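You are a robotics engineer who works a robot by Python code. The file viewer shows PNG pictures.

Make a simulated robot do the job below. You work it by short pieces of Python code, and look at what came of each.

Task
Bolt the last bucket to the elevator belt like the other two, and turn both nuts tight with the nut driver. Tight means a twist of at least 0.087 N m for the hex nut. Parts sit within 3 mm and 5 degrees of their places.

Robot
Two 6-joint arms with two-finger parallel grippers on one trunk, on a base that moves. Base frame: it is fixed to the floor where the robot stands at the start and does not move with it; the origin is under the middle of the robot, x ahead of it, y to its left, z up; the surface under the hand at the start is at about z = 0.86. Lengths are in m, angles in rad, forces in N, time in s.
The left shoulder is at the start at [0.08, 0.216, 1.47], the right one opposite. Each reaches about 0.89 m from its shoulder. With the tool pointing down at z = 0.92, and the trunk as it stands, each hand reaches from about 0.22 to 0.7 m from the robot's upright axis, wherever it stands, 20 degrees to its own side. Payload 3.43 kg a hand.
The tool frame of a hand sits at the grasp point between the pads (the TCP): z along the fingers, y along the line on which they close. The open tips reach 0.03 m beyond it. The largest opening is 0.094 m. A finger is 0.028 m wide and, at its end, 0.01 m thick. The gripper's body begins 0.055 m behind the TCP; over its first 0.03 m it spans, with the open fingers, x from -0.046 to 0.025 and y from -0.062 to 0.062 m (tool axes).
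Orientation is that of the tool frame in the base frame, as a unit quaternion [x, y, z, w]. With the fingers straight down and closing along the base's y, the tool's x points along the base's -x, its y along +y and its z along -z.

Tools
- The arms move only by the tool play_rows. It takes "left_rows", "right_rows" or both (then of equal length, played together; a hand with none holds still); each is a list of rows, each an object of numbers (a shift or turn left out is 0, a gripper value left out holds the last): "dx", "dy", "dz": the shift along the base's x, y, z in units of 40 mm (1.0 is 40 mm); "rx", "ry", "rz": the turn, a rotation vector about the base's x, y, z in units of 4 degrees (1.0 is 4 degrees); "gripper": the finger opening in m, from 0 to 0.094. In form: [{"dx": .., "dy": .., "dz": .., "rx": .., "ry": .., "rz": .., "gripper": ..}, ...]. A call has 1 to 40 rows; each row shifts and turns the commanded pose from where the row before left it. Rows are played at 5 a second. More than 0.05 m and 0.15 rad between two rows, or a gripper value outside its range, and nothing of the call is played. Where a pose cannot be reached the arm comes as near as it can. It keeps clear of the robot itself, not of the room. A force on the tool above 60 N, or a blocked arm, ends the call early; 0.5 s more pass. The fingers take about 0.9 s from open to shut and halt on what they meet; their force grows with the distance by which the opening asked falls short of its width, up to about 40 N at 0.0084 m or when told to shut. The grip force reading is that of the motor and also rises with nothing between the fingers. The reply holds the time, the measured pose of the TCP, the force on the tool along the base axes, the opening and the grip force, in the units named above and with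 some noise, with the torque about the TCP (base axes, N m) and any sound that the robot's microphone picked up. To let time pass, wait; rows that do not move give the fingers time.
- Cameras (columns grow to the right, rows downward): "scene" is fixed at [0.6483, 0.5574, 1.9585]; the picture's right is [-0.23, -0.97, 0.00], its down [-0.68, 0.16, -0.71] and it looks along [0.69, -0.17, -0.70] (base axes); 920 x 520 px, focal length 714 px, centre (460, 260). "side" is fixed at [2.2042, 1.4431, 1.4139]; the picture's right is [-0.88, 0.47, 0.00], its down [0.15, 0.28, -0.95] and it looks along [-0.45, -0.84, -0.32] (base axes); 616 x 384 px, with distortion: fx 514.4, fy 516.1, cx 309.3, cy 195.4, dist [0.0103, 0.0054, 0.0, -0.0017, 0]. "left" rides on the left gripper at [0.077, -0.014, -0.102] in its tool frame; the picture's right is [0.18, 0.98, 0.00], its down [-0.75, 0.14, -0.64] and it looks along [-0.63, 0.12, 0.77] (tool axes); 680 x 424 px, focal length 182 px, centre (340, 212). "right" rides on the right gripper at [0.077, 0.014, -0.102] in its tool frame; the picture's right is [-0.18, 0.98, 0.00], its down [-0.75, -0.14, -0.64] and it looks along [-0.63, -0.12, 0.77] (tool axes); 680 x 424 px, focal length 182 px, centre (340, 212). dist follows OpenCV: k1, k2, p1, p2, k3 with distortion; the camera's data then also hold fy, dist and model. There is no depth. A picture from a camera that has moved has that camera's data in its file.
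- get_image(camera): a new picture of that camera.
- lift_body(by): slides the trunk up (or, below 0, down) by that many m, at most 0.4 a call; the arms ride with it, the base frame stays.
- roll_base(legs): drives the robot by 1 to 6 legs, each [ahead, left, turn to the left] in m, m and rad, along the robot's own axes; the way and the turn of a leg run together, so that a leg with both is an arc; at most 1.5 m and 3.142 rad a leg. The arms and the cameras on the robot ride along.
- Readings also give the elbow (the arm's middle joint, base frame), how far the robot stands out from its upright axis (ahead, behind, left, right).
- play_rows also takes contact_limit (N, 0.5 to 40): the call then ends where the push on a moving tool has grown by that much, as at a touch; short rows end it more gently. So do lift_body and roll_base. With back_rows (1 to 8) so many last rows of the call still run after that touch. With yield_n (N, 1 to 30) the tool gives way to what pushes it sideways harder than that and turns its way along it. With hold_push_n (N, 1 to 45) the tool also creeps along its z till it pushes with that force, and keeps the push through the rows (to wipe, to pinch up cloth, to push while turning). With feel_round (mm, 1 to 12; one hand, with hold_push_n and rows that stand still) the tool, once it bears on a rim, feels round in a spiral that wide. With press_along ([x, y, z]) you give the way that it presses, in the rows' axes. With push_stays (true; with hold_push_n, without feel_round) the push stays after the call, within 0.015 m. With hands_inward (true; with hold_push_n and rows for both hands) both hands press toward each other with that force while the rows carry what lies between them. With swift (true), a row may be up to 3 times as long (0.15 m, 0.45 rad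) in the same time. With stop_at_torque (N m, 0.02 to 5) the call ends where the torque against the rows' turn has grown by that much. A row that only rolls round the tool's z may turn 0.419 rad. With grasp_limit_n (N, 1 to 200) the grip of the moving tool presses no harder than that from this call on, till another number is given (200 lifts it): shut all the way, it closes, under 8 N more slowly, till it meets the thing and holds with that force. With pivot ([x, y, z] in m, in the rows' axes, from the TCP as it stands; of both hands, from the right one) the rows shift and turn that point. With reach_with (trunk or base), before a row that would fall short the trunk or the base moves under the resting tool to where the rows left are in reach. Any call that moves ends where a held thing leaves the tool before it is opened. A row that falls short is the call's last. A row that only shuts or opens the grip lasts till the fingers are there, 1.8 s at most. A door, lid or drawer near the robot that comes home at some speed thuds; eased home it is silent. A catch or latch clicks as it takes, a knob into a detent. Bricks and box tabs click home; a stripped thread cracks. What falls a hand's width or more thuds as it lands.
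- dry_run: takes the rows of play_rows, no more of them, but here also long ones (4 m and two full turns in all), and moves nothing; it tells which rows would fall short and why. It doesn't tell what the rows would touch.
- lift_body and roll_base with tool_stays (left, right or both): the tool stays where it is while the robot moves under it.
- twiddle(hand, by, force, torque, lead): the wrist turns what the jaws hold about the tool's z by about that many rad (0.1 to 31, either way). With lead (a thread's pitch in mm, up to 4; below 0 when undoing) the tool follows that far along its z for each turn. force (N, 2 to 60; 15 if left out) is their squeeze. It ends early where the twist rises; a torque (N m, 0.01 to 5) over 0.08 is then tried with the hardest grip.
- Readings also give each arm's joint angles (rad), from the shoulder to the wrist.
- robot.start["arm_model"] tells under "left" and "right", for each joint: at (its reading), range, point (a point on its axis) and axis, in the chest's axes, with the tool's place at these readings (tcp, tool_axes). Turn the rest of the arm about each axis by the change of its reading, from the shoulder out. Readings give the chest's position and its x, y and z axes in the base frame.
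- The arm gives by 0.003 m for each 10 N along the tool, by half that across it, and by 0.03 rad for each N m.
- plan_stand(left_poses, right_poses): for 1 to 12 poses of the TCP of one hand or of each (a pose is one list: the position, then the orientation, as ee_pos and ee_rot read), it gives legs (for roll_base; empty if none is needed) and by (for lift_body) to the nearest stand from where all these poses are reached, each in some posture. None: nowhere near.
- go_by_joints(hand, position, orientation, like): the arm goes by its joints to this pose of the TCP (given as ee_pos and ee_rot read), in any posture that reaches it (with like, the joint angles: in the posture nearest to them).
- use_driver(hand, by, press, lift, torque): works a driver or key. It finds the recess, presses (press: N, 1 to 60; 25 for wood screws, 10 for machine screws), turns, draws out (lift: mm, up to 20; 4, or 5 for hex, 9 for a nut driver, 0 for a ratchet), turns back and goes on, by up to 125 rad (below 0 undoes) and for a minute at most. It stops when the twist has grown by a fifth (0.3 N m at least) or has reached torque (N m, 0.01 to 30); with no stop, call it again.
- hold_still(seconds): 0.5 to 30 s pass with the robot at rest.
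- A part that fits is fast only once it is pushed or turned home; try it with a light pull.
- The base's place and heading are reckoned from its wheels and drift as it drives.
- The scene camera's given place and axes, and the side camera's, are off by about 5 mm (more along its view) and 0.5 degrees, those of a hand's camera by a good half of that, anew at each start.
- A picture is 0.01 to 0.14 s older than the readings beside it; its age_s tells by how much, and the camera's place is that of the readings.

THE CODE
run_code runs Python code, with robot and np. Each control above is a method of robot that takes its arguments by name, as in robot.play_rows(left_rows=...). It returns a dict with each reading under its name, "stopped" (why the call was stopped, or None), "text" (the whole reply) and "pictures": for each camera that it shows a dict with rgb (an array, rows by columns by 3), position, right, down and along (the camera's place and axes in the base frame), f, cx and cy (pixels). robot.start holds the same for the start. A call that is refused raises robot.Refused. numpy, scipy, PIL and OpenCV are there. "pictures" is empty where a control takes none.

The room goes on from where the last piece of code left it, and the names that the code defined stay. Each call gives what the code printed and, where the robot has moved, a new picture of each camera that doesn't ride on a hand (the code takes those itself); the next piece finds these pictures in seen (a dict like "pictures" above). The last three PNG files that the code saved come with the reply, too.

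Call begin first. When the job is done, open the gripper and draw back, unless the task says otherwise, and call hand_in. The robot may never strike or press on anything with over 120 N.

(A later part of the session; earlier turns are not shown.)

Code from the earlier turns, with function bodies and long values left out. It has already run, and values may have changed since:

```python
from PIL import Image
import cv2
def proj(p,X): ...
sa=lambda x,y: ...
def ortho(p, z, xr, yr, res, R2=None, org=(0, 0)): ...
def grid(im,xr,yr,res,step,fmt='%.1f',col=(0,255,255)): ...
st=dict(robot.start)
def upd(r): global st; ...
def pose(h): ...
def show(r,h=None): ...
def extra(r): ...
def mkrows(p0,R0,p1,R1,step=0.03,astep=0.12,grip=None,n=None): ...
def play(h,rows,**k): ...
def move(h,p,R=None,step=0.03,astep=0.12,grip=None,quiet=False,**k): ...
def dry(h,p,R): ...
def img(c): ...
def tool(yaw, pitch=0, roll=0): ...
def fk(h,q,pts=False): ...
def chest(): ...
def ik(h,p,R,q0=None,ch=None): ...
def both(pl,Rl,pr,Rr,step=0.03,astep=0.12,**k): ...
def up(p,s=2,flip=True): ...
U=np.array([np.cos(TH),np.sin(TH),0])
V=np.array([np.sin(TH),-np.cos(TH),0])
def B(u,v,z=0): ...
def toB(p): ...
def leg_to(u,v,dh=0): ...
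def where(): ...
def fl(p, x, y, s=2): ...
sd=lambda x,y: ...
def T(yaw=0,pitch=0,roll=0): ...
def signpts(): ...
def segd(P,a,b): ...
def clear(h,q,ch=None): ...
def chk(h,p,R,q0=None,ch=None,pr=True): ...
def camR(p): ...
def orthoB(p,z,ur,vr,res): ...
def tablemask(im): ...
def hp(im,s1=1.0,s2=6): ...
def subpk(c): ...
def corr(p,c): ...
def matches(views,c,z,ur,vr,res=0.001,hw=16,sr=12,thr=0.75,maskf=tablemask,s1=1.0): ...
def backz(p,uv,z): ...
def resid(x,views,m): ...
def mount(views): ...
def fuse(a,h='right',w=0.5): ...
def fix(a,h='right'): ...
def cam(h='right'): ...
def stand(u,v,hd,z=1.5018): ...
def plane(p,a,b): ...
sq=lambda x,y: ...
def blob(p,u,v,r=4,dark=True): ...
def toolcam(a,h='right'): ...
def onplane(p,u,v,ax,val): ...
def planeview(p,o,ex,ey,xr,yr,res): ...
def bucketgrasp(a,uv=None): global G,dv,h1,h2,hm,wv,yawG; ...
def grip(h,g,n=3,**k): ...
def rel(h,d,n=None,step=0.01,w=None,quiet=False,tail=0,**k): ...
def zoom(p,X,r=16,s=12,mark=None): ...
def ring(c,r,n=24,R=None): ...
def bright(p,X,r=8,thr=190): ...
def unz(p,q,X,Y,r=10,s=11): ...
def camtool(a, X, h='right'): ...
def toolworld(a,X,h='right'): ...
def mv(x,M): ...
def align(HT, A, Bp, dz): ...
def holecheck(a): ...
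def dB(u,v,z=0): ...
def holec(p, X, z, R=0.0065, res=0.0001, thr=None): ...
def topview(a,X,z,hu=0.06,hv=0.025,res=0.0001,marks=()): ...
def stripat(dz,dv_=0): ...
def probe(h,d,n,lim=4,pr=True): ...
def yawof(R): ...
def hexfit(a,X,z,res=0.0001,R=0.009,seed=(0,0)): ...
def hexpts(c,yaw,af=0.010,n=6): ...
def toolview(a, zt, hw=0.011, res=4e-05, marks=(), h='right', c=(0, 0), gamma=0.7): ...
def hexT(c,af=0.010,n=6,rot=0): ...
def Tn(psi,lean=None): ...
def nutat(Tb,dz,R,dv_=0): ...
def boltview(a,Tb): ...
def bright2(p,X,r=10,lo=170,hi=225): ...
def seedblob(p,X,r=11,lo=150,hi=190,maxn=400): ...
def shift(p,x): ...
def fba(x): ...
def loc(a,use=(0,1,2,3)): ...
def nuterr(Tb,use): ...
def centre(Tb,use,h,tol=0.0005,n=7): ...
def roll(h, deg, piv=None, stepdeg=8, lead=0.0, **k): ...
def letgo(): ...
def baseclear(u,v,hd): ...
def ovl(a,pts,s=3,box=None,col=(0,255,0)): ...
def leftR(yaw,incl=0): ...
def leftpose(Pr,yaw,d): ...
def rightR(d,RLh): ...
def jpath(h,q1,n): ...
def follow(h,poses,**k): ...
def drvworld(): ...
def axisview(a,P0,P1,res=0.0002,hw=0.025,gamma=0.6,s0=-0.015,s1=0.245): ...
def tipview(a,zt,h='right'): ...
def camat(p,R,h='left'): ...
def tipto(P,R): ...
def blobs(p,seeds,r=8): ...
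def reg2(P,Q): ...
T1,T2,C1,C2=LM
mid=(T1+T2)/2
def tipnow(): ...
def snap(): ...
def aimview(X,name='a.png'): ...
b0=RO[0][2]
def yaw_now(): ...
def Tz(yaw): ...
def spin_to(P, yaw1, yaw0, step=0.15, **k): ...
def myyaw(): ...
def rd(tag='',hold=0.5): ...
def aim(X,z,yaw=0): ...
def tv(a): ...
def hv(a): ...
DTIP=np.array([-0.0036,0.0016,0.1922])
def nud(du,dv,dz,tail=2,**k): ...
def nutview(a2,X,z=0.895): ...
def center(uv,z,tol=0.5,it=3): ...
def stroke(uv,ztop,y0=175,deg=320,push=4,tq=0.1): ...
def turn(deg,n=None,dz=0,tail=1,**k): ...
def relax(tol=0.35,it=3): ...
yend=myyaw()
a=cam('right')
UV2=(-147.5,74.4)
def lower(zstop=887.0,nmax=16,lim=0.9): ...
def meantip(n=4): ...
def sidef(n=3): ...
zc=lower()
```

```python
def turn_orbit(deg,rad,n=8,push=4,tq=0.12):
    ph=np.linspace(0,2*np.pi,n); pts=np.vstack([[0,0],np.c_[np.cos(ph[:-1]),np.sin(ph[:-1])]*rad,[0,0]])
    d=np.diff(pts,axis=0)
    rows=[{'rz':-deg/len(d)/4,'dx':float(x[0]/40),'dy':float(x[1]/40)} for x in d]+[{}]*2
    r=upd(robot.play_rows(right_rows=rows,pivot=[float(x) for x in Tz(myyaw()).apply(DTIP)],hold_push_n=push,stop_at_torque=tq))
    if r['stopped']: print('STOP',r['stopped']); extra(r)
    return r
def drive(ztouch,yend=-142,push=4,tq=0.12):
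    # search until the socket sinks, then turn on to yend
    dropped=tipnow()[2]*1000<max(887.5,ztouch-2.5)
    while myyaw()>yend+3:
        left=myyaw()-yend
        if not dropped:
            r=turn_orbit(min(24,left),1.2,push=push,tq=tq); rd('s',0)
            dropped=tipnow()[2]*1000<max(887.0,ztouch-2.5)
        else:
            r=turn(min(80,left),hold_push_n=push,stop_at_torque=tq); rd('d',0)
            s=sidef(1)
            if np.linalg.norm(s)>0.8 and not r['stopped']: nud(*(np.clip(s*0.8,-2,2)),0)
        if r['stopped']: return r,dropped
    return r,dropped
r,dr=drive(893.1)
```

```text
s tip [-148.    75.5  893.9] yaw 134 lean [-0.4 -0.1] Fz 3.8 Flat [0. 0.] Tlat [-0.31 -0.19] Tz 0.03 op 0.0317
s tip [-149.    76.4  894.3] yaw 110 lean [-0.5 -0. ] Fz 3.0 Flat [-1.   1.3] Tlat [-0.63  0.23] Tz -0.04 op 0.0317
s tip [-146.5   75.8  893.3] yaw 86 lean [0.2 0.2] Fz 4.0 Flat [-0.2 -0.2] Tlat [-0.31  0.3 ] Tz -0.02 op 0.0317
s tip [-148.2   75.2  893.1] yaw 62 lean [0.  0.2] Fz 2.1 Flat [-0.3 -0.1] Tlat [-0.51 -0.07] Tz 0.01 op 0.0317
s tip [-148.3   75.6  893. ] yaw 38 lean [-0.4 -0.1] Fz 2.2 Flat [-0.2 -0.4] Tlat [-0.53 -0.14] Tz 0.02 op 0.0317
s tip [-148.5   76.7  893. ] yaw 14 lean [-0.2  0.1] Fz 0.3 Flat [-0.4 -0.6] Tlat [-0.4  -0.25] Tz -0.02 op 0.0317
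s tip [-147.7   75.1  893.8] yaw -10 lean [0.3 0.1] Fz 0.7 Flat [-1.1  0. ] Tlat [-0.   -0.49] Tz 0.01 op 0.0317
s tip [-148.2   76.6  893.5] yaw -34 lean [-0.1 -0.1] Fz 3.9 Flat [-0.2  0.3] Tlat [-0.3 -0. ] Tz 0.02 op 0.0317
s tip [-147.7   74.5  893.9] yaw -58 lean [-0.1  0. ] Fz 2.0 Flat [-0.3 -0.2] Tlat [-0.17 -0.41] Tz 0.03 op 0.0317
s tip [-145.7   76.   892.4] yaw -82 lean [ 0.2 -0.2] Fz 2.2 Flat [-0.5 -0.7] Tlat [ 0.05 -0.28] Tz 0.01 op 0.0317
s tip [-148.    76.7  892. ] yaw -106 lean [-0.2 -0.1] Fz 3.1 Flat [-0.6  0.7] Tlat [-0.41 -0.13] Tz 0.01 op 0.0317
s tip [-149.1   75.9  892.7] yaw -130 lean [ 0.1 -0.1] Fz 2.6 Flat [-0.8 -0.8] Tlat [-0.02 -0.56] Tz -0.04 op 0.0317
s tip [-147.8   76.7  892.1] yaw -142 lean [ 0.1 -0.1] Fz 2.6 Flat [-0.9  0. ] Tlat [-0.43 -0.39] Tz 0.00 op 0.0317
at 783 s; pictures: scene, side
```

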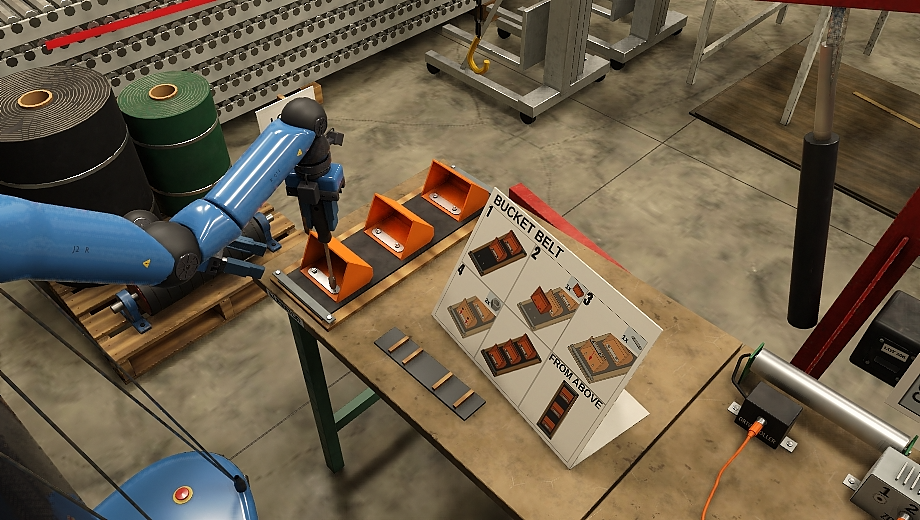

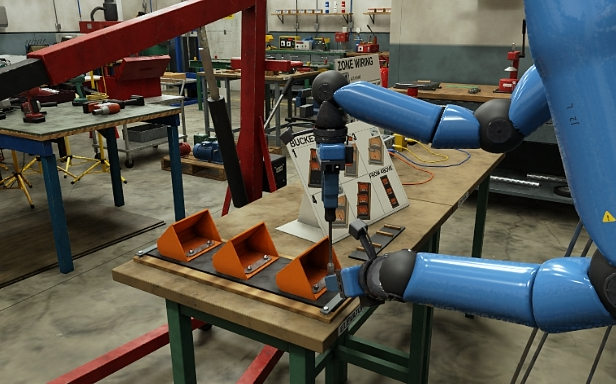

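```python
def meantip(n=1):
    return toB(tipnow())
def sidef(n=1):
    upd(robot.hold_still(seconds=0.5))
    lat=np.cross([0,0,1.],st['right_wrist_torque'])/0.192
    return np.array([lat@U,lat@V])-[-0.05,0.0]
def liftoff(z):
    while tipnow()[2]*1000<z-0.7:
        dz=min(4,z-tipnow()[2]*1000+0.3); nud(0,0,dz,tail=2)
        s=sidef()
        if np.linalg.norm(s)>0.7: nud(*np.clip(s*0.8,-2,2),0)
def drive(yend=-142,push=4,tq=0.12,chunk=80):
    while myyaw()>yend+3:
        r=turn(min(chunk,myyaw()-yend),hold_push_n=push,stop_at_torque=tq); rd(' ',0)
        if r['stopped']: extra(r); return r
        s=sidef()
        if np.linalg.norm(s)>0.7: nud(*(np.clip(s*0.7,-2,2)),0)
    return r
def stroke(uv,zt,y0=178,yend=-142,**k):
    liftoff(zt+4)
    turn(-(y0-myyaw()))
    center(uv,zt+2,0.6,2)
    zc=lower(); rd('touch',0)
    return drive(yend,**k),zc
r,zc=stroke(UV2,892.3)
```

```text
touch tip [-148.2   72.9  892.2] yaw 178 lean [0.1 0.2] Fz 3.1 Flat [ 0.9 -0.5] Tlat [0.33 0.26] Tz -0.01 op 0.0317
  tip [-148.5   73.   891.9] yaw 98 lean [-0.1 -0.1] Fz 2.8 Flat [-0.3 -0.1] Tlat [0.34 0.15] Tz -0.02 op 0.0317
  tip [-147.2   74.2  886.2] yaw 18 lean [0.1 0.2] Fz -1.3 Flat [1.6 1.7] Tlat [0.74 0.58] Tz 0.01 op 0.0317
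  tip [-147.2   74.2  886.1] yaw -62 lean [-0.   0.5] Fz 2.7 Flat [0.1 1.1] Tlat [0.49 1.28] Tz 0.06 op 0.0317
  tip [-149.    75.8  886.2] yaw -142 lean [-0.3  0.5] Fz 3.2 Flat [-0.9  1.3] Tlat [-0.75  0.82] Tz 0.01 op 0.0317
at 813 s; pictures: scene, side
```

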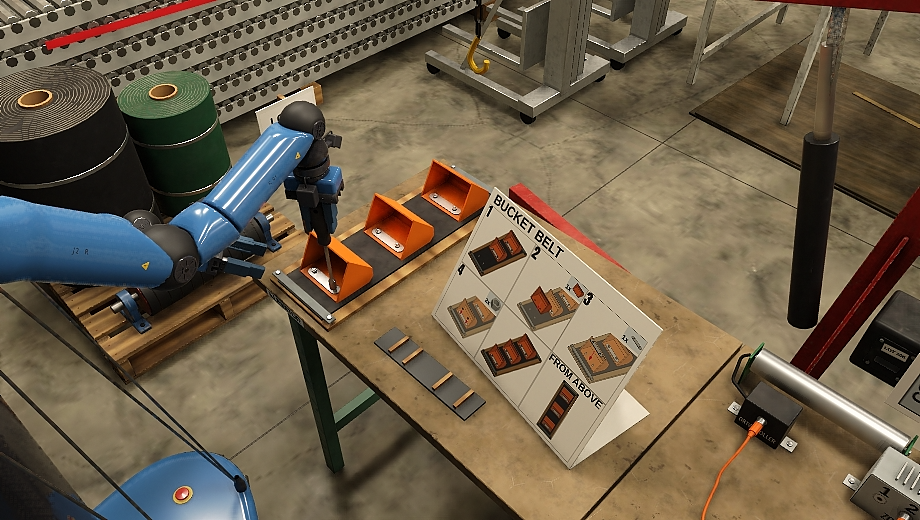

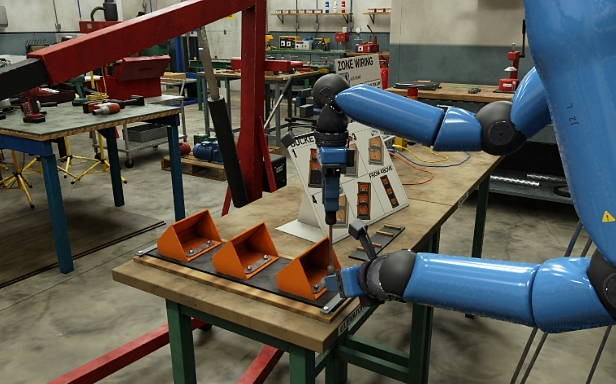

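```python
def drive(yend=-142,push=4,tq=0.12,chunk=54,per=3):
    while myyaw()>yend+3:
        d=min(chunk,myyaw()-yend)
        r=turn(d,n=int(np.ceil(d/per)),hold_push_n=push,stop_at_torque=tq); rd(' ',0)
        if r['stopped']: extra(r); return r
        if abs(st['right_wrist_torque'][2])>0.09: print('twist high'); return r
        s=sidef()
        if np.linalg.norm(s)>0.7: nud(*(np.clip(s*0.7,-2,2)),0)
    return r
r,zc=stroke(UV2,891.5)
```

```text
touch tip [-147.2   73.5  892.9] yaw 177 lean [-0.1  0.3] Fz 3.0 Flat [1.  0.5] Tlat [0.25 0.4 ] Tz -0.02 op 0.0317
  tip [-146.2   75.7  891.9] yaw 124 lean [0.  0.6] Fz 2.9 Flat [-0.   1.4] Tlat [0.42 1.11] Tz -0.01 op 0.0317
  tip [-147.2   73.8  891.4] yaw 70 lean [-0.2  0.3] Fz 2.6 Flat [-1.1 -0.2] Tlat [-0.14  0.22] Tz 0.04 op 0.0317
  tip [-146.4   73.2  892.2] yaw 16 lean [-0.3  0. ] Fz 0.2 Flat [-0.9 -0.6] Tlat [-0.61  0.6 ] Tz 0.02 op 0.0317
  tip [-146.3   74.6  886.8] yaw -38 lean [-0.1  0.1] Fz -1.7 Flat [-0.4 -0.1] Tlat [0.03 0.14] Tz -0.03 op 0.0317
  tip [-146.6   75.3  887. ] yaw -92 lean [0.2 0.3] Fz 2.4 Flat [-0.4  1.4] Tlat [-0.24  0.89] Tz 0.01 op 0.0317
STOP stopped in row 13 (right hand): the torque grew by the amount asked; the commanded pose is now the measured one
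  tip [-149.4   76.3  886.4] yaw -125 lean [-0.1  0.4] Fz -1.1 Flat [ 0.2 -0.2] Tlat [0.03 0.14] Tz 0.02 op 0.0317
  >> right joints allow a turn about the tool's z of: [0.524, -5.411] | stopped in row 13 (right hand): the torque grew by the amount asked; the commanded pose is now the measured one
at 858 s; pictures: scene, side
```

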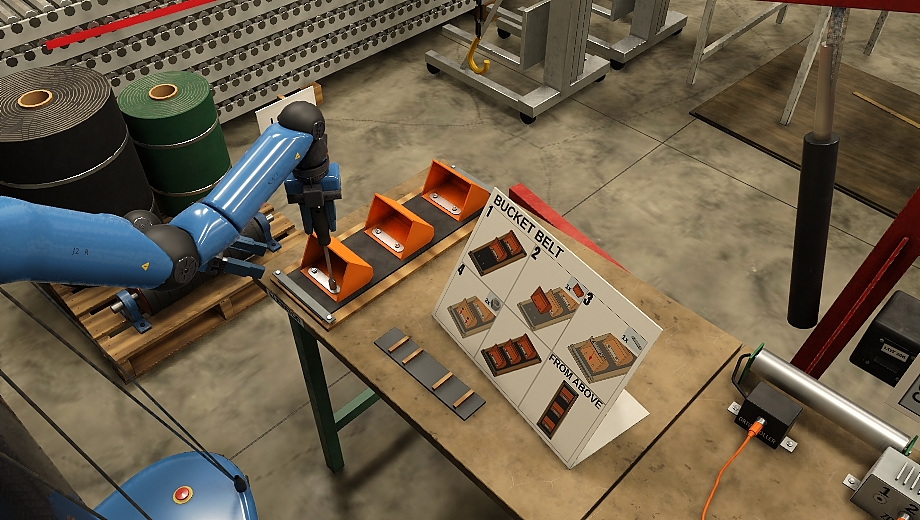

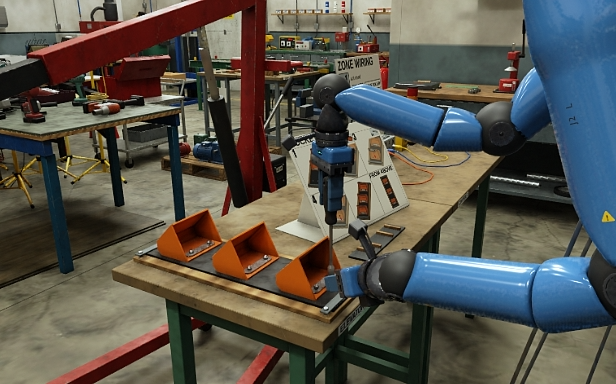

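```python
def tz(n=3):
    v=[]
    for i in range(n):
        upd(robot.hold_still(seconds=0.5)); v.append(st['right_wrist_torque'][2])
    return v
def creep(lim,nmax=14,stepd=1.0):
    for i in range(nmax):
        r=turn(stepd,1,tail=2); v=tz(3); print('yaw %.1f'%myyaw(),'q7',st['right_joint angles'][6],'Tz',v,'mean %.3f'%np.mean(v),'Fz',st['right_wrist_force'][2],'z %.1f'%(tipnow()[2]*1000), [l for l in r['text'].split('\n') if 'sound' in l.lower()])
        if np.mean(v)>lim: break
creep(0.13)
```

```text
yaw -125.6 q7 2.456 Tz [-0.01, 0.0, -0.03] mean -0.013 Fz 0.3 z 886.4 []
yaw -126.6 q7 2.473 Tz [0.02, 0.03, 0.0] mean 0.017 Fz -0.4 z 886.7 []
yaw -127.6 q7 2.492 Tz [0.0, -0.01, 0.0] mean -0.003 Fz -1.1 z 885.5 []
yaw -128.6 q7 2.508 Tz [0.04, 0.03, 0.01] mean 0.027 Fz 1.8 z 886.9 []
yaw -129.6 q7 2.524 Tz [-0.01, 0.03, -0.01] mean 0.003 Fz 0.7 z 886.9 []
yaw -130.5 q7 2.541 Tz [0.03, 0.03, 0.0] mean 0.020 Fz 0.4 z 886.9 []
yaw -131.6 q7 2.559 Tz [0.04, 0.01, -0.01] mean 0.013 Fz 0.7 z 886.9 []
yaw -132.5 q7 2.576 Tz [0.02, 0.02, 0.03] mean 0.023 Fz -2.1 z 886.9 []
yaw -133.5 q7 2.592 Tz [0.01, 0.04, 0.06] mean 0.037 Fz -2.8 z 886.3 []
yaw -134.6 q7 2.609 Tz [0.03, 0.02, 0.03] mean 0.027 Fz -1.7 z 886.3 []
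yaw -135.5 q7 2.63 Tz [0.05, 0.02, -0.01] mean 0.020 Fz -1.5 z 887.9 []
yaw -136.3 q7 2.646 Tz [0.01, 0.03, 0.02] mean 0.020 Fz -1.1 z 888.1 []
yaw -137.5 q7 2.663 Tz [0.03, 0.01, 0.02] mean 0.020 Fz -1.0 z 886.3 []
yaw -138.4 q7 2.677 Tz [0.0, 0.04, 0.01] mean 0.017 Fz -1.0 z 886.9 []
at 889 s; pictures: scene, side
```

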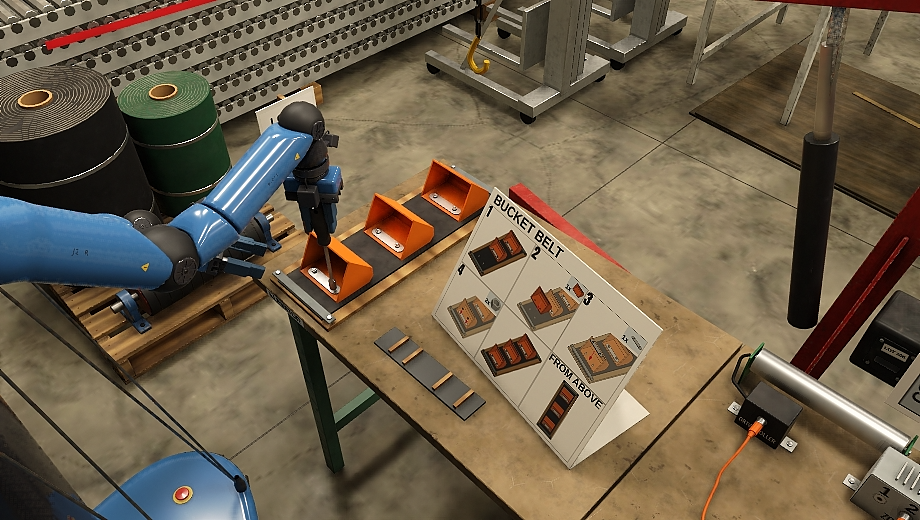

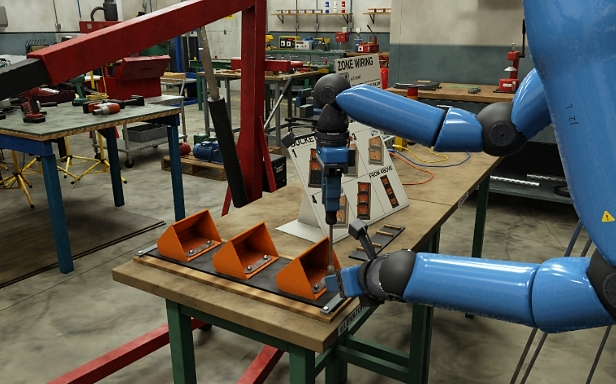

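```python
UV2=(-147.4,75.0)
def drive(yend=-142,push=4,tq=0.12,chunk=40,per=3.3):
    while myyaw()>yend+3:
        d=min(chunk,myyaw()-yend)
        r=turn(d,n=int(np.ceil(d/per)),hold_push_n=push,stop_at_torque=tq); rd(' ',0)
        if r['stopped']:
            v=[]
            for i in range(4):
                turn(1.5,1,tail=2); v.append(round(np.mean(tz(2)),3))
                if v[-1]>0.07: break
            print('   check',v,'yaw %.1f'%myyaw())
            if v[-1]>0.07: return r,True
        if st['right_wrist_torque'][2]>0.09: print('twist high'); return r,True
        s=sidef()
        if np.linalg.norm(s)>0.45: nud(*(np.clip(s*0.8,-2,2)),0)
    return r,False
def stroke(uv,zt,y0=None,yend=-142,**k):
    y=myyaw()
    if y0 is None: y0=y+300+3
    liftoff(zt+4)
    turn(-(y0-myyaw()))
    nud(0,0,-2); center(uv,zt+1.5,0.6,2)
    zc=lower(); rd('touch',0)
    r,seat=drive(yend,**k)
    return r,zc,seat
r,zc,seat=stroke(UV2,891.5)
```

```text
touch tip [-147.    75.1  891.4] yaw 164 lean [-0.3 -0.2] Fz 4.7 Flat [ 0.7 -0.6] Tlat [-0.27 -0.66] Tz -0.01 op 0.0317
  tip [-148.2   74.9  892.5] yaw 124 lean [-0.6  0. ] Fz 3.8 Flat [0.1 1.1] Tlat [-0.38  0.81] Tz 0.02 op 0.0317
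  tip [-148.    75.3  891.3] yaw 84 lean [-0.3 -0.1] Fz 3.9 Flat [-0.2  1.2] Tlat [-0.67  0.69] Tz 0.03 op 0.0317
  tip [-147.4   74.3  891.3] yaw 44 lean [ 0.  -0.4] Fz 3.5 Flat [-1.1  0.6] Tlat [-0.64  0.64] Tz 0.01 op 0.0317
  tip [-146.9   77.2  890.7] yaw 4 lean [-0.1 -0.1] Fz 3.4 Flat [-0.7  0.6] Tlat [-0.54 -0.52] Tz 0.00 op 0.0317
  tip [-147.6   77.4  891.3] yaw -36 lean [ 0.1 -0. ] Fz 2.6 Flat [-1.4 -1.2] Tlat [-0.55 -0.7 ] Tz 0.02 op 0.0317
  tip [-147.5   76.3  890.4] yaw -76 lean [-0.   0.1] Fz 3.8 Flat [ 0.5 -0.3] Tlat [-0.03 -0.94] Tz 0.02 op 0.0317
  tip [-148.8   75.1  890.6] yaw -116 lean [0.  0.4] Fz 2.6 Flat [ 1.4 -0.3] Tlat [ 0.43 -0.59] Tz 0.02 op 0.0317
STOP stopped in row 9 (right hand): the torque grew by the amount asked; the commanded pose is now the measured one
  tip [-147.9   76.2  888.3] yaw -142 lean [0.1 0.2] Fz 0.3 Flat [-0.2 -1. ] Tlat [ 0.28 -0.26] Tz 0.06 op 0.0317
   check [np.float64(0.02), np.float64(-0.005), np.float64(0.04), np.float64(0.005)] yaw -147.8
at 945 s; pictures: scene, side
```

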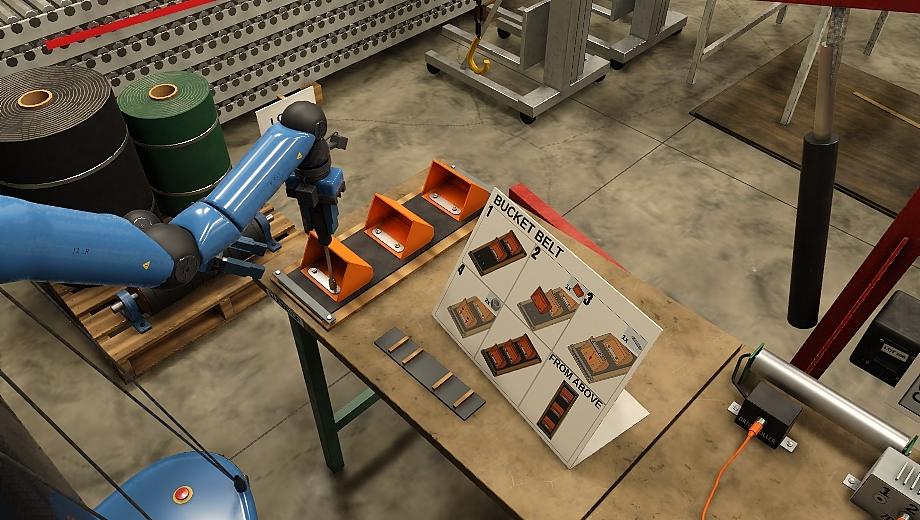

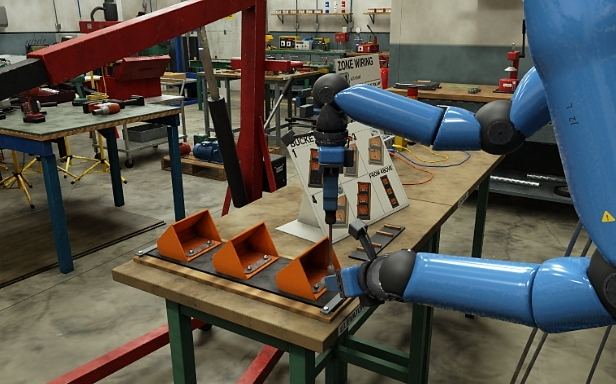

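```python
r,zc,seat=stroke(UV2,890.8)
print(seat)
b=cam('left'); Image.fromarray(zoom(b,T2,20,16)).save('a.png')
```

```text
touch tip [-147.6   76.5  890.7] yaw 155 lean [-0.   0.3] Fz 1.1 Flat [1.2 0.5] Tlat [0.46 0.34] Tz -0.01 op 0.0317
  tip [-149.4   75.3  891.3] yaw 115 lean [-0.7  0.2] Fz 2.6 Flat [0.4 0. ] Tlat [-0.69  0.62] Tz 0.02 op 0.0317
  tip [-148.5   74.6  891.7] yaw 75 lean [-0.4  0.1] Fz 3.4 Flat [-0.1 -0.1] Tlat [-0.75  0.33] Tz 0.04 op 0.0317
  tip [-149.    74.4  891.4] yaw 35 lean [-0.7 -0.3] Fz 2.7 Flat [-1.1  0. ] Tlat [-0.9  -0.13] Tz 0.00 op 0.0317
  tip [-149.6   73.9  890.9] yaw -5 lean [ 0.1 -0.3] Fz 2.2 Flat [-0.6 -0.8] Tlat [ 0.06 -0.39] Tz 0.02 op 0.0317
  tip [-149.1   74.2  890.4] yaw -45 lean [-0.2 -0.3] Fz 4.7 Flat [-0.5 -0.9] Tlat [-0.49 -0.49] Tz 0.01 op 0.0317
  tip [-147.8   74.9  890.9] yaw -85 lean [ 0.5 -0. ] Fz 1.4 Flat [0.6 0.4] Tlat [ 0.43 -0.41] Tz 0.03 op 0.0317
  tip [-146.6   73.7  891.2] yaw -125 lean [0.7 0.2] Fz 2.7 Flat [-0.2 -0. ] Tlat [ 0.81 -0.12] Tz 0.02 op 0.0317
  tip [-146.    73.8  891.7] yaw -142 lean [0.  0.3] Fz 2.8 Flat [1. 1.] Tlat [0.31 0.19] Tz 0.00 op 0.0317
False
at 991 s; pictures: scene, side, a.png
```

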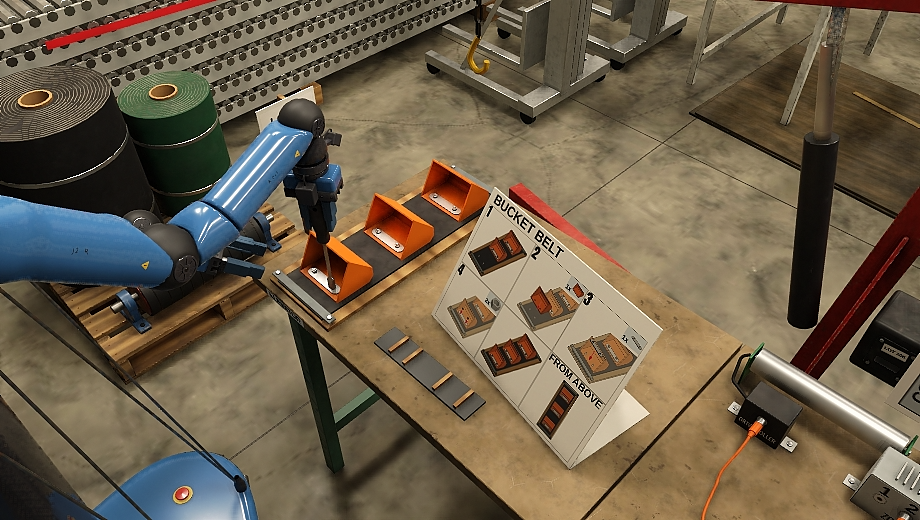

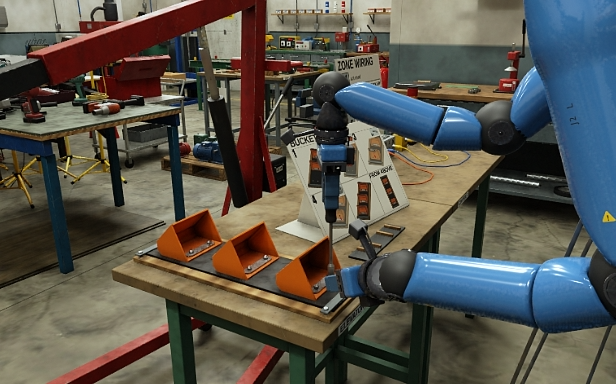

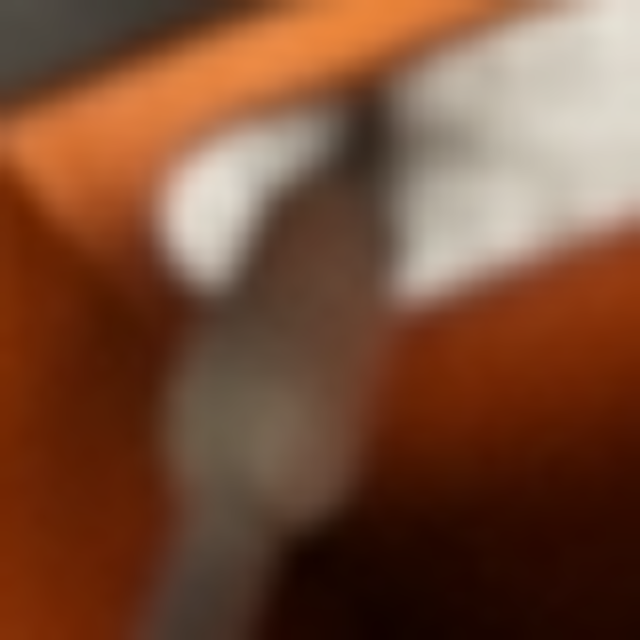

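```python
liftoff(900); aim(T2,0.903,-142); aim(mid,0.903,0); aim(mid,0.891,0); rd()
a=cam('right'); b=cam('left'); a2=loc(a,(2,3)); print(a2.get('lm'))
Image.fromarray(np.hstack([tv(a),cv2.resize(nutview(a2,T2,0.891),(500,500))])).save('a.png')
Image.fromarray(np.hstack([zoom(b0,mid,40,8)[120:520],zoom(b,proj(b0,mid)[0],40,8)[120:520]])).save('b.png')
```

```text
tip [-117.4   72.4  890.9] yaw 0 lean [0.  0.3] Fz -1.1 Flat [ 1.1 -0.4] Tlat [0. 0.] Tz -0.01 op 0.0317
([2, 3], array([ 0.4, -0.3, -0.2]), np.float64(0.1))
at 1001 s; pictures: scene, side, a.png, b.png
```

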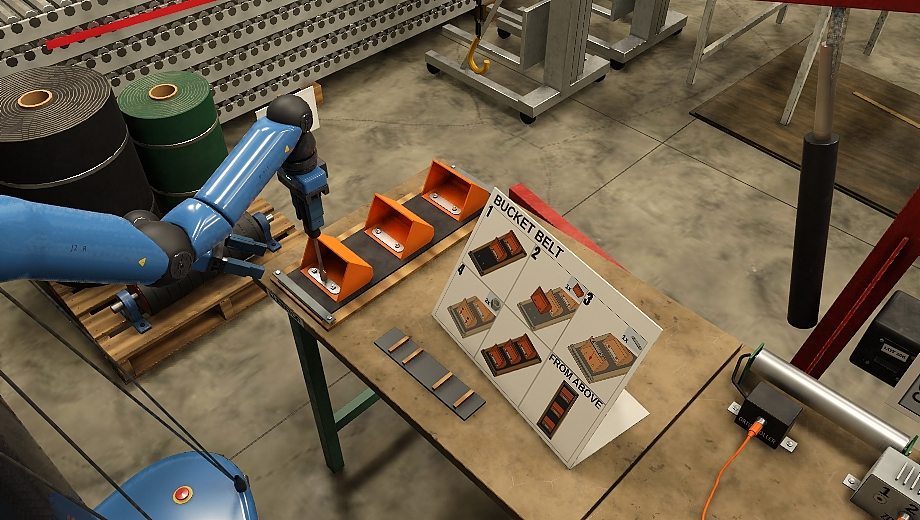

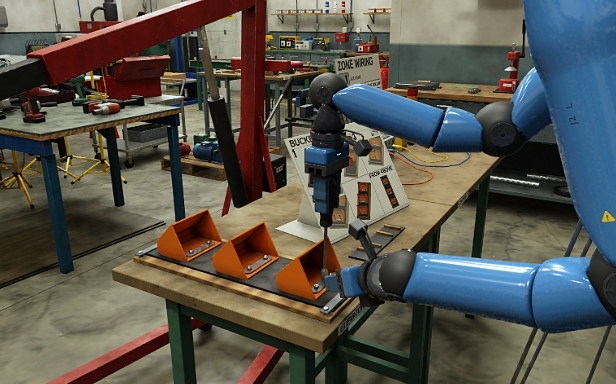

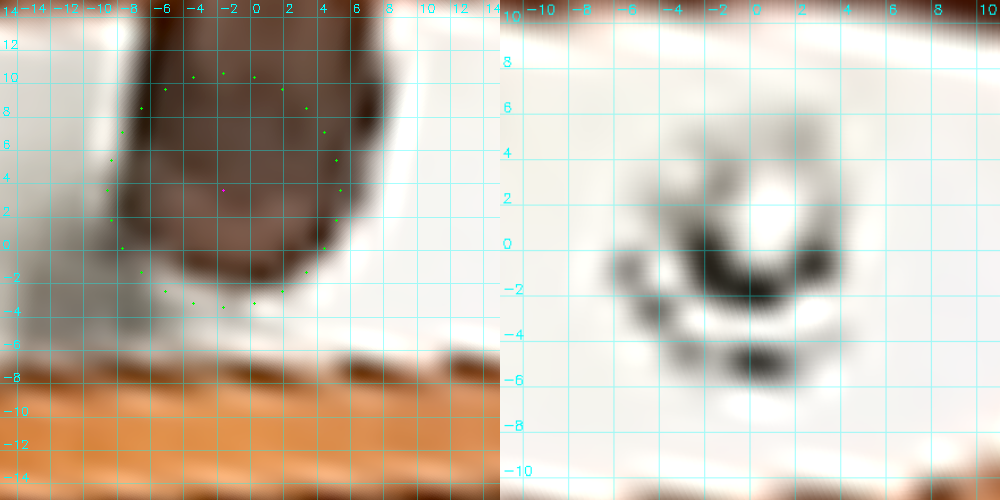

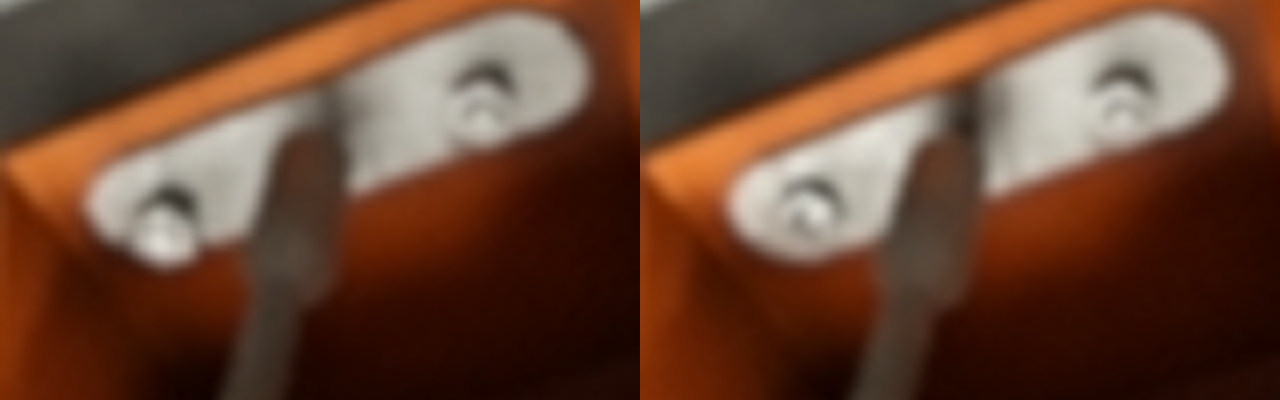

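```python
DTIP=np.array([-0.0045,0.0012,0.1922])
aim(mid,0.903); aim(T2,0.903); aim(T2,0.8985); nud(0,0,-2); nud(0,0,-2); rd()
a,a2,b,tp=aimview(T2)
```

```text
tip [-148.7   74.4  895.9] yaw -0 lean [ 0.3 -0.4] Fz -1.2 Flat [ 0.8 -0.4] Tlat [0. 0.] Tz 0.03 op 0.0317
([2, 3], array([ 0.1, -0.8, -0.2]), np.float64(0.08))
tip by camera [-0.1497  0.0762  0.8957] by readings [-0.1487  0.0744  0.8959] err mm [-1.8  1.  -1.1]
at 1006 s; pictures: scene, side, a.png
```

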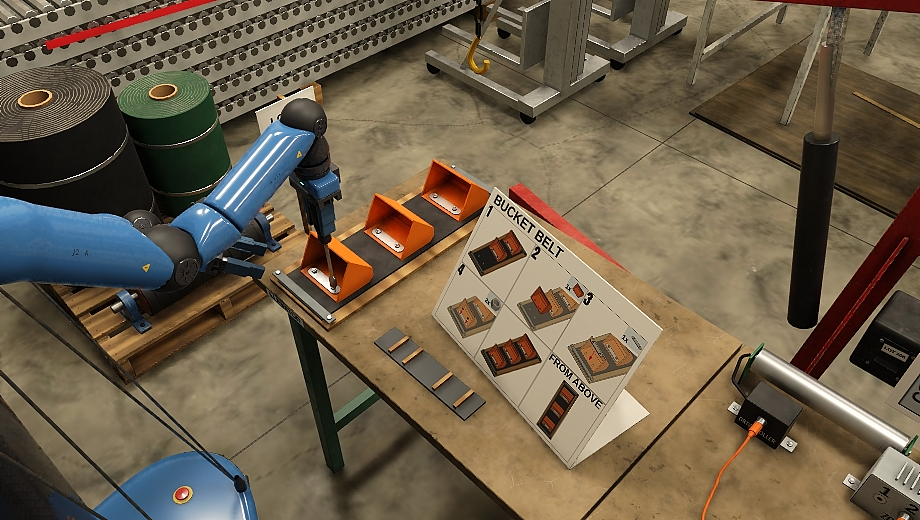

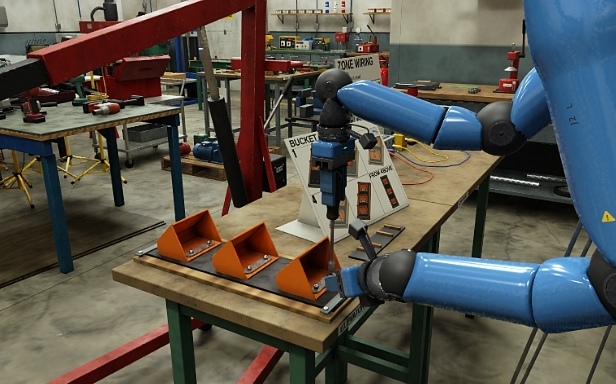

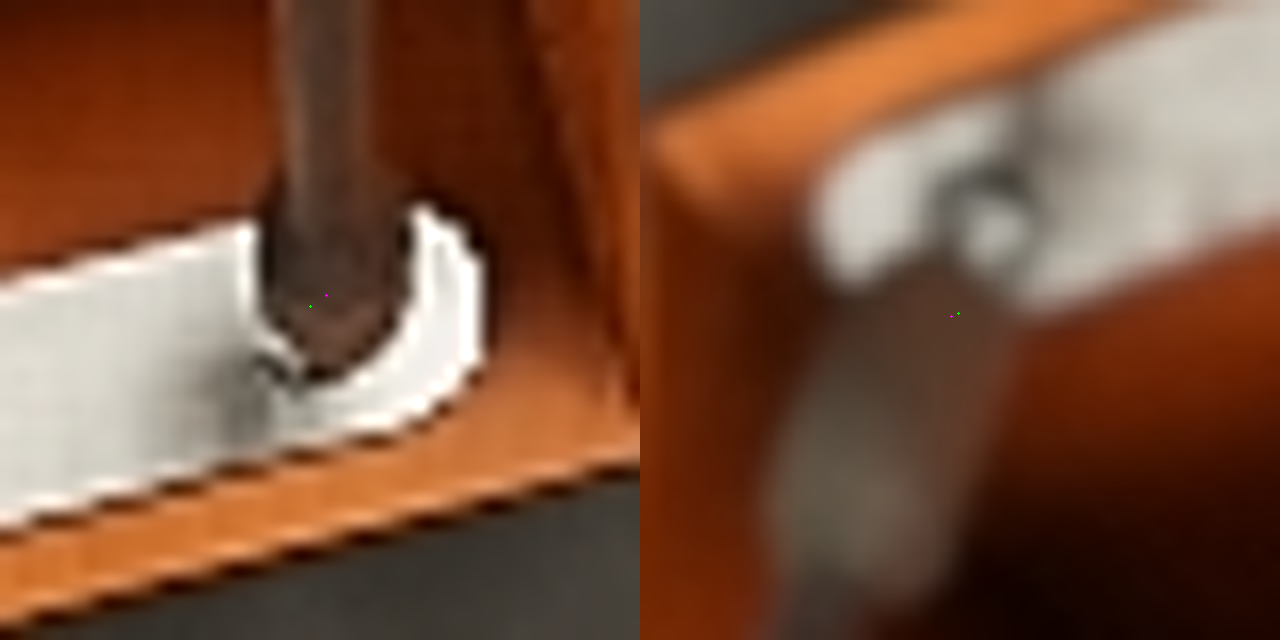

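```python
def camerr(X):
    a=cam('right'); a2=loc(a,(2,3)); tp=toolworld(a2,DTIP)[0]
    return (toB(tp)-toB(X))*1000
def servo(X,tol=0.5,it=4,bias=(0,0)):
    for i in range(it):
        e=camerr(X)[:2]-bias; print('   cam err',np.round(e,1))
        if np.linalg.norm(e)<tol: break
        nud(-e[0]*0.85,-e[1]*0.85,0)
nud(0,0,-2); servo(T2,bias=(0.2,0))
zc=lower(); rd('touch',0); print(camerr(T2))
a,a2,b,tp=aimview(T2)
```

```text
cam err [-1.7  0.5]
   cam err [0. 0.]
touch tip [-148.    75.4  891.6] yaw -0 lean [-0.1 -0.4] Fz 2.4 Flat [-0.1  0.1] Tlat [-0.64  0.15] Tz 0.00 op 0.0317
[ 0.1106  1.0958 -5.7067]
([2, 3], array([ 0.3, -0.5, -0.3]), np.float64(0.11))
tip by camera [-0.1478  0.0763  0.8911] by readings [-0.148   0.0754  0.8916] err mm [ 0.1  1.1 -5.6]
at 1011 s; pictures: scene, side, a.png
```

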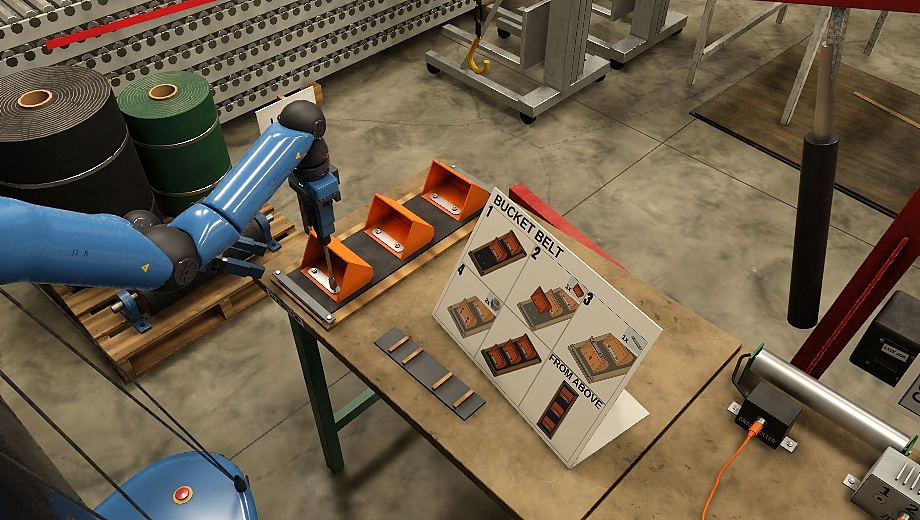

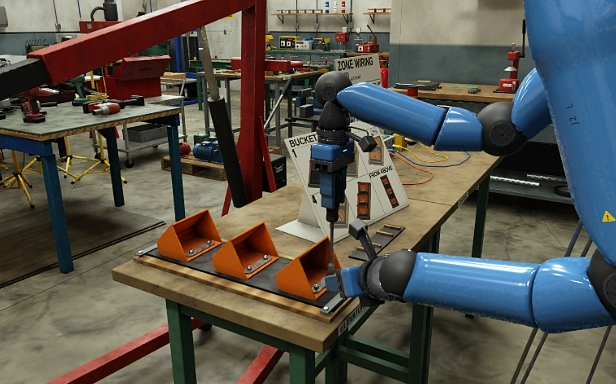

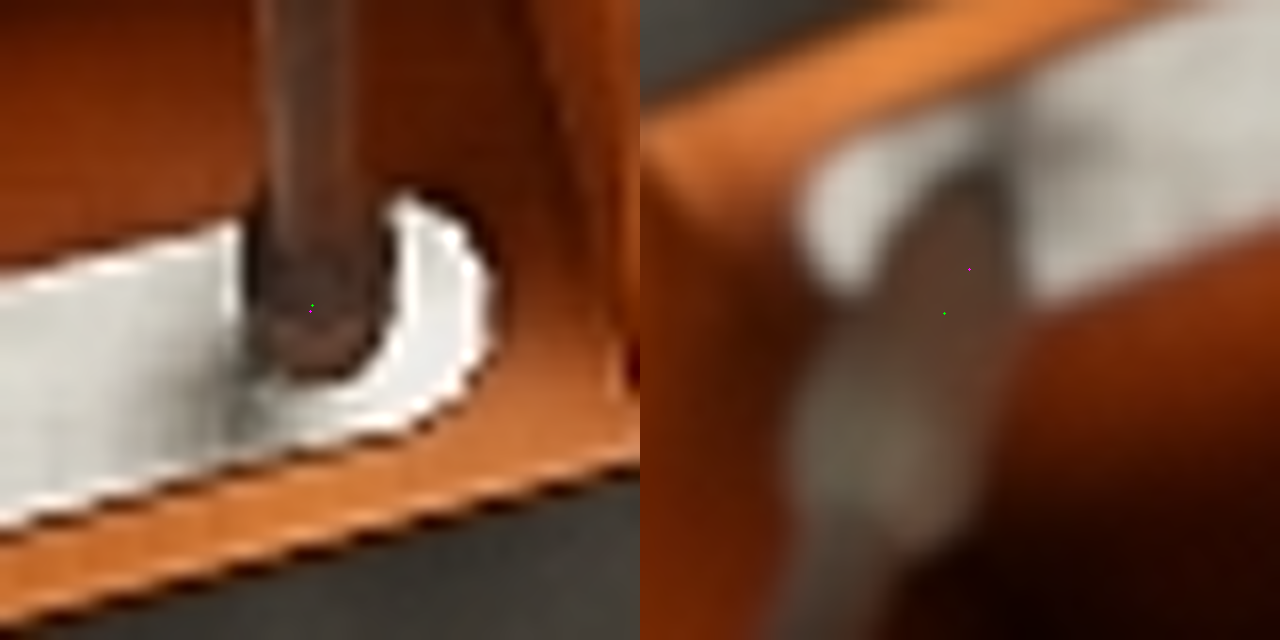

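```python
nud(0,0,1.3); nud(0,-1,0); print(camerr(T2)); zc=lower(); rd('touch',0); print(camerr(T2))
for i in range(14):
    turn(5,2,tail=2); f,t=rd(i,0)
    if f[2]<0.3:
        zc=lower(); rd('low',0)
        if zc[2]<888.5: break
```

```text
[ 0.3836  0.4215 -5.9258]
touch tip [-147.8   74.2  891.7] yaw -0 lean [ 0.1 -0.3] Fz 4.0 Flat [-0.4 -0.1] Tlat [-0.17  0.08] Tz 0.02 op 0.0317
[ 0.4799  0.2108 -5.8336]
0 tip [-147.4   74.   891.4] yaw -5 lean [ 0.4 -0.1] Fz 2.6 Flat [ 0.3 -0.3] Tlat [0.2  0.06] Tz -0.04 op 0.0317
1 tip [-146.    73.2  892.2] yaw -10 lean [-0.  -0.4] Fz 3.0 Flat [0.4 0.1] Tlat [0.23 0.02] Tz 0.01 op 0.0317
2 tip [-145.4   72.6  892.2] yaw -15 lean [ 0.2 -0.4] Fz 3.4 Flat [-1.   0.5] Tlat [ 0.39 -0.13] Tz -0.03 op 0.0317
3 tip [-145.7   73.9  891. ] yaw -20 lean [-0.  -0.5] Fz 3.8 Flat [ 0.3 -0.3] Tlat [-0.39 -0.36] Tz 0.00 op 0.0317
4 tip [-147.2   74.2  890.5] yaw -25 lean [0.3 0. ] Fz 5.3 Flat [ 0.4 -0.5] Tlat [-0.14 -0.27] Tz 0.02 op 0.0317
5 tip [-145.3   74.8  892.1] yaw -30 lean [0.3 0.2] Fz 3.3 Flat [0.1 0.1] Tlat [-0.15 -0.15] Tz -0.03 op 0.0317
6 tip [-146.1   74.8  892.1] yaw -35 lean [0.2 0.1] Fz 4.5 Flat [0.  0.1] Tlat [0.21 0.56] Tz 0.03 op 0.0317
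7 tip [-145.9   75.1  892.1] yaw -40 lean [0.2 0.4] Fz 4.6 Flat [-0.   1.4] Tlat [0.02 1.05] Tz 0.02 op 0.0317
8 tip [-147.4   75.5  891.3] yaw -45 lean [ 0.2 -0. ] Fz 5.9 Flat [-0.5 -0.2] Tlat [-0.4   0.06] Tz 0.03 op 0.0317
9 tip [-145.8   74.6  891.2] yaw -50 lean [0.1 0.1] Fz 6.1 Flat [-0.9  0.3] Tlat [-0.91  0.48] Tz 0.00 op 0.0317
10 tip [-146.3   74.9  891. ] yaw -55 lean [0.  0.2] Fz 6.1 Flat [-0.8  1.4] Tlat [-0.4   0.06] Tz -0.01 op 0.0317
11 tip [-146.1   74.6  891. ] yaw -60 lean [0.1 0.1] Fz 4.3 Flat [-0.4  1. ] Tlat [-0.71  0.66] Tz 0.01 op 0.0317
12 tip [-148.2   75.1  888.9] yaw -65 lean [0.2 0.1] Fz 3.3 Flat [0.2 0.7] Tlat [-0.44  0.71] Tz -0.03 op 0.0317
13 tip [-146.7   75.6  891.5] yaw -70 lean [-0.1  0.1] Fz 3.8 Flat [-1.3  0.5] Tlat [-0.86  0.51] Tz 0.01 op 0.0317
at 1027 s; pictures: scene, side
```

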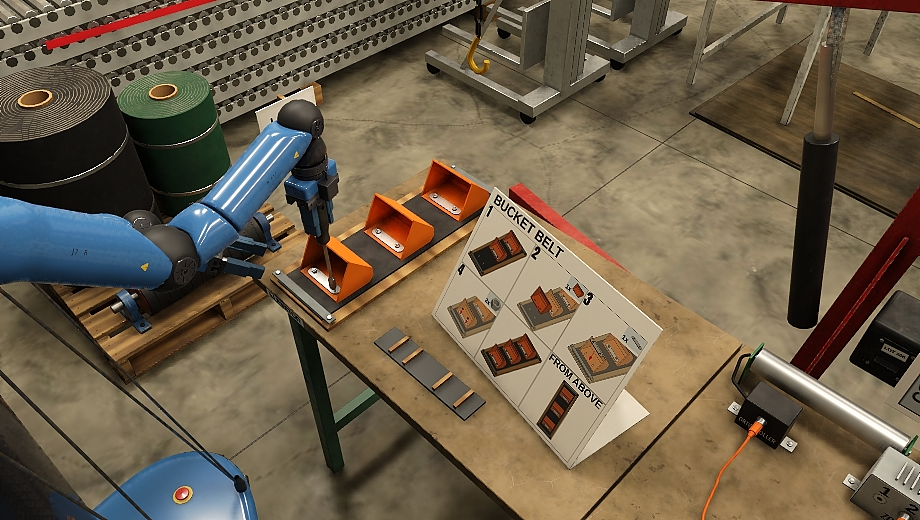

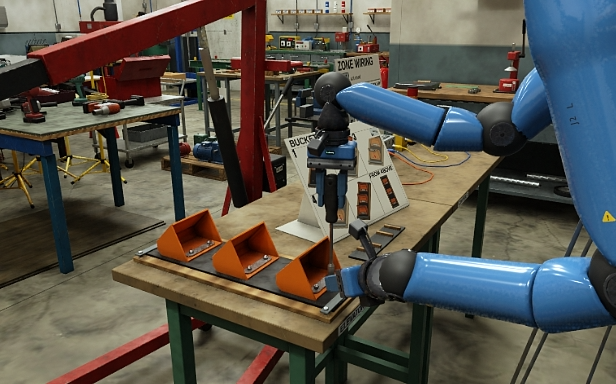

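```python
rng=np.random.default_rng(1)
def zt(): return tipnow()[2]*1000
def search(uv,zdrop,yend=-142,push=4,tq=0.12,chunk=30,per=3.0):
    # returns 'drop' / 'end'
    log=[]
    while myyaw()>yend+3:
        d=min(chunk,myyaw()-yend)
        r=turn(d,n=int(np.ceil(d/per)),tail=2,hold_push_n=push,stop_at_torque=tq)
        t=toB(tipnow())*1000; lat=np.cross([0,0,1.],st['right_wrist_torque'])/0.192; s=np.array([lat@U,lat@V])
        log.append('%.0f:(%.1f,%.1f,%.1f|%.1f,%.1f|%.1f)'%(myyaw(),t[0]-uv[0],t[1]-uv[1],t[2],s[0],s[1],st['right_wrist_force'][2]))
        if t[2]<zdrop or r['stopped'] or st['right_wrist_force'][2]<0:
            zc=lower(); 
            if zc[2]<zdrop: print(' '.join(log)); return 'drop'
        # pull the commanded tip toward the bolt: commanded = measured - deflection
        e=(t[:2]-uv)*0.5-s*0.5+rng.normal(0,0.25,2)
        nud(-e[0],-e[1],0,tail=0)
    print(' '.join(log)); return 'end'
def restart(uv,ztop,y0=178):
    liftoff(ztop+3.5); turn(-(y0-myyaw())); nud(0,0,-1.5); center(uv,ztop+1.5,0.7,2); return lower()
UV2=np.array((-147.3,74.7))
res=search(UV2,888.5); print(res)
if res=='end':
    print(restart(UV2,891.3)); res=search(UV2,888.5); print(res)
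rd()
```

```text
STOP stopped in row 8 (right hand): the torque grew by the amount asked; the commanded pose is now the measured one
-89:(0.1,-0.1,887.0|-0.3,-0.5|-1.0)
drop
 tip [-147.4   75.   887. ] yaw -89 lean [-0.3  0.2] Fz 3.2 Flat [-0.5 -0.5] Tlat [-0.15 -0.46] Tz 0.03 op 0.0317
at 1032 s; pictures: scene, side
```

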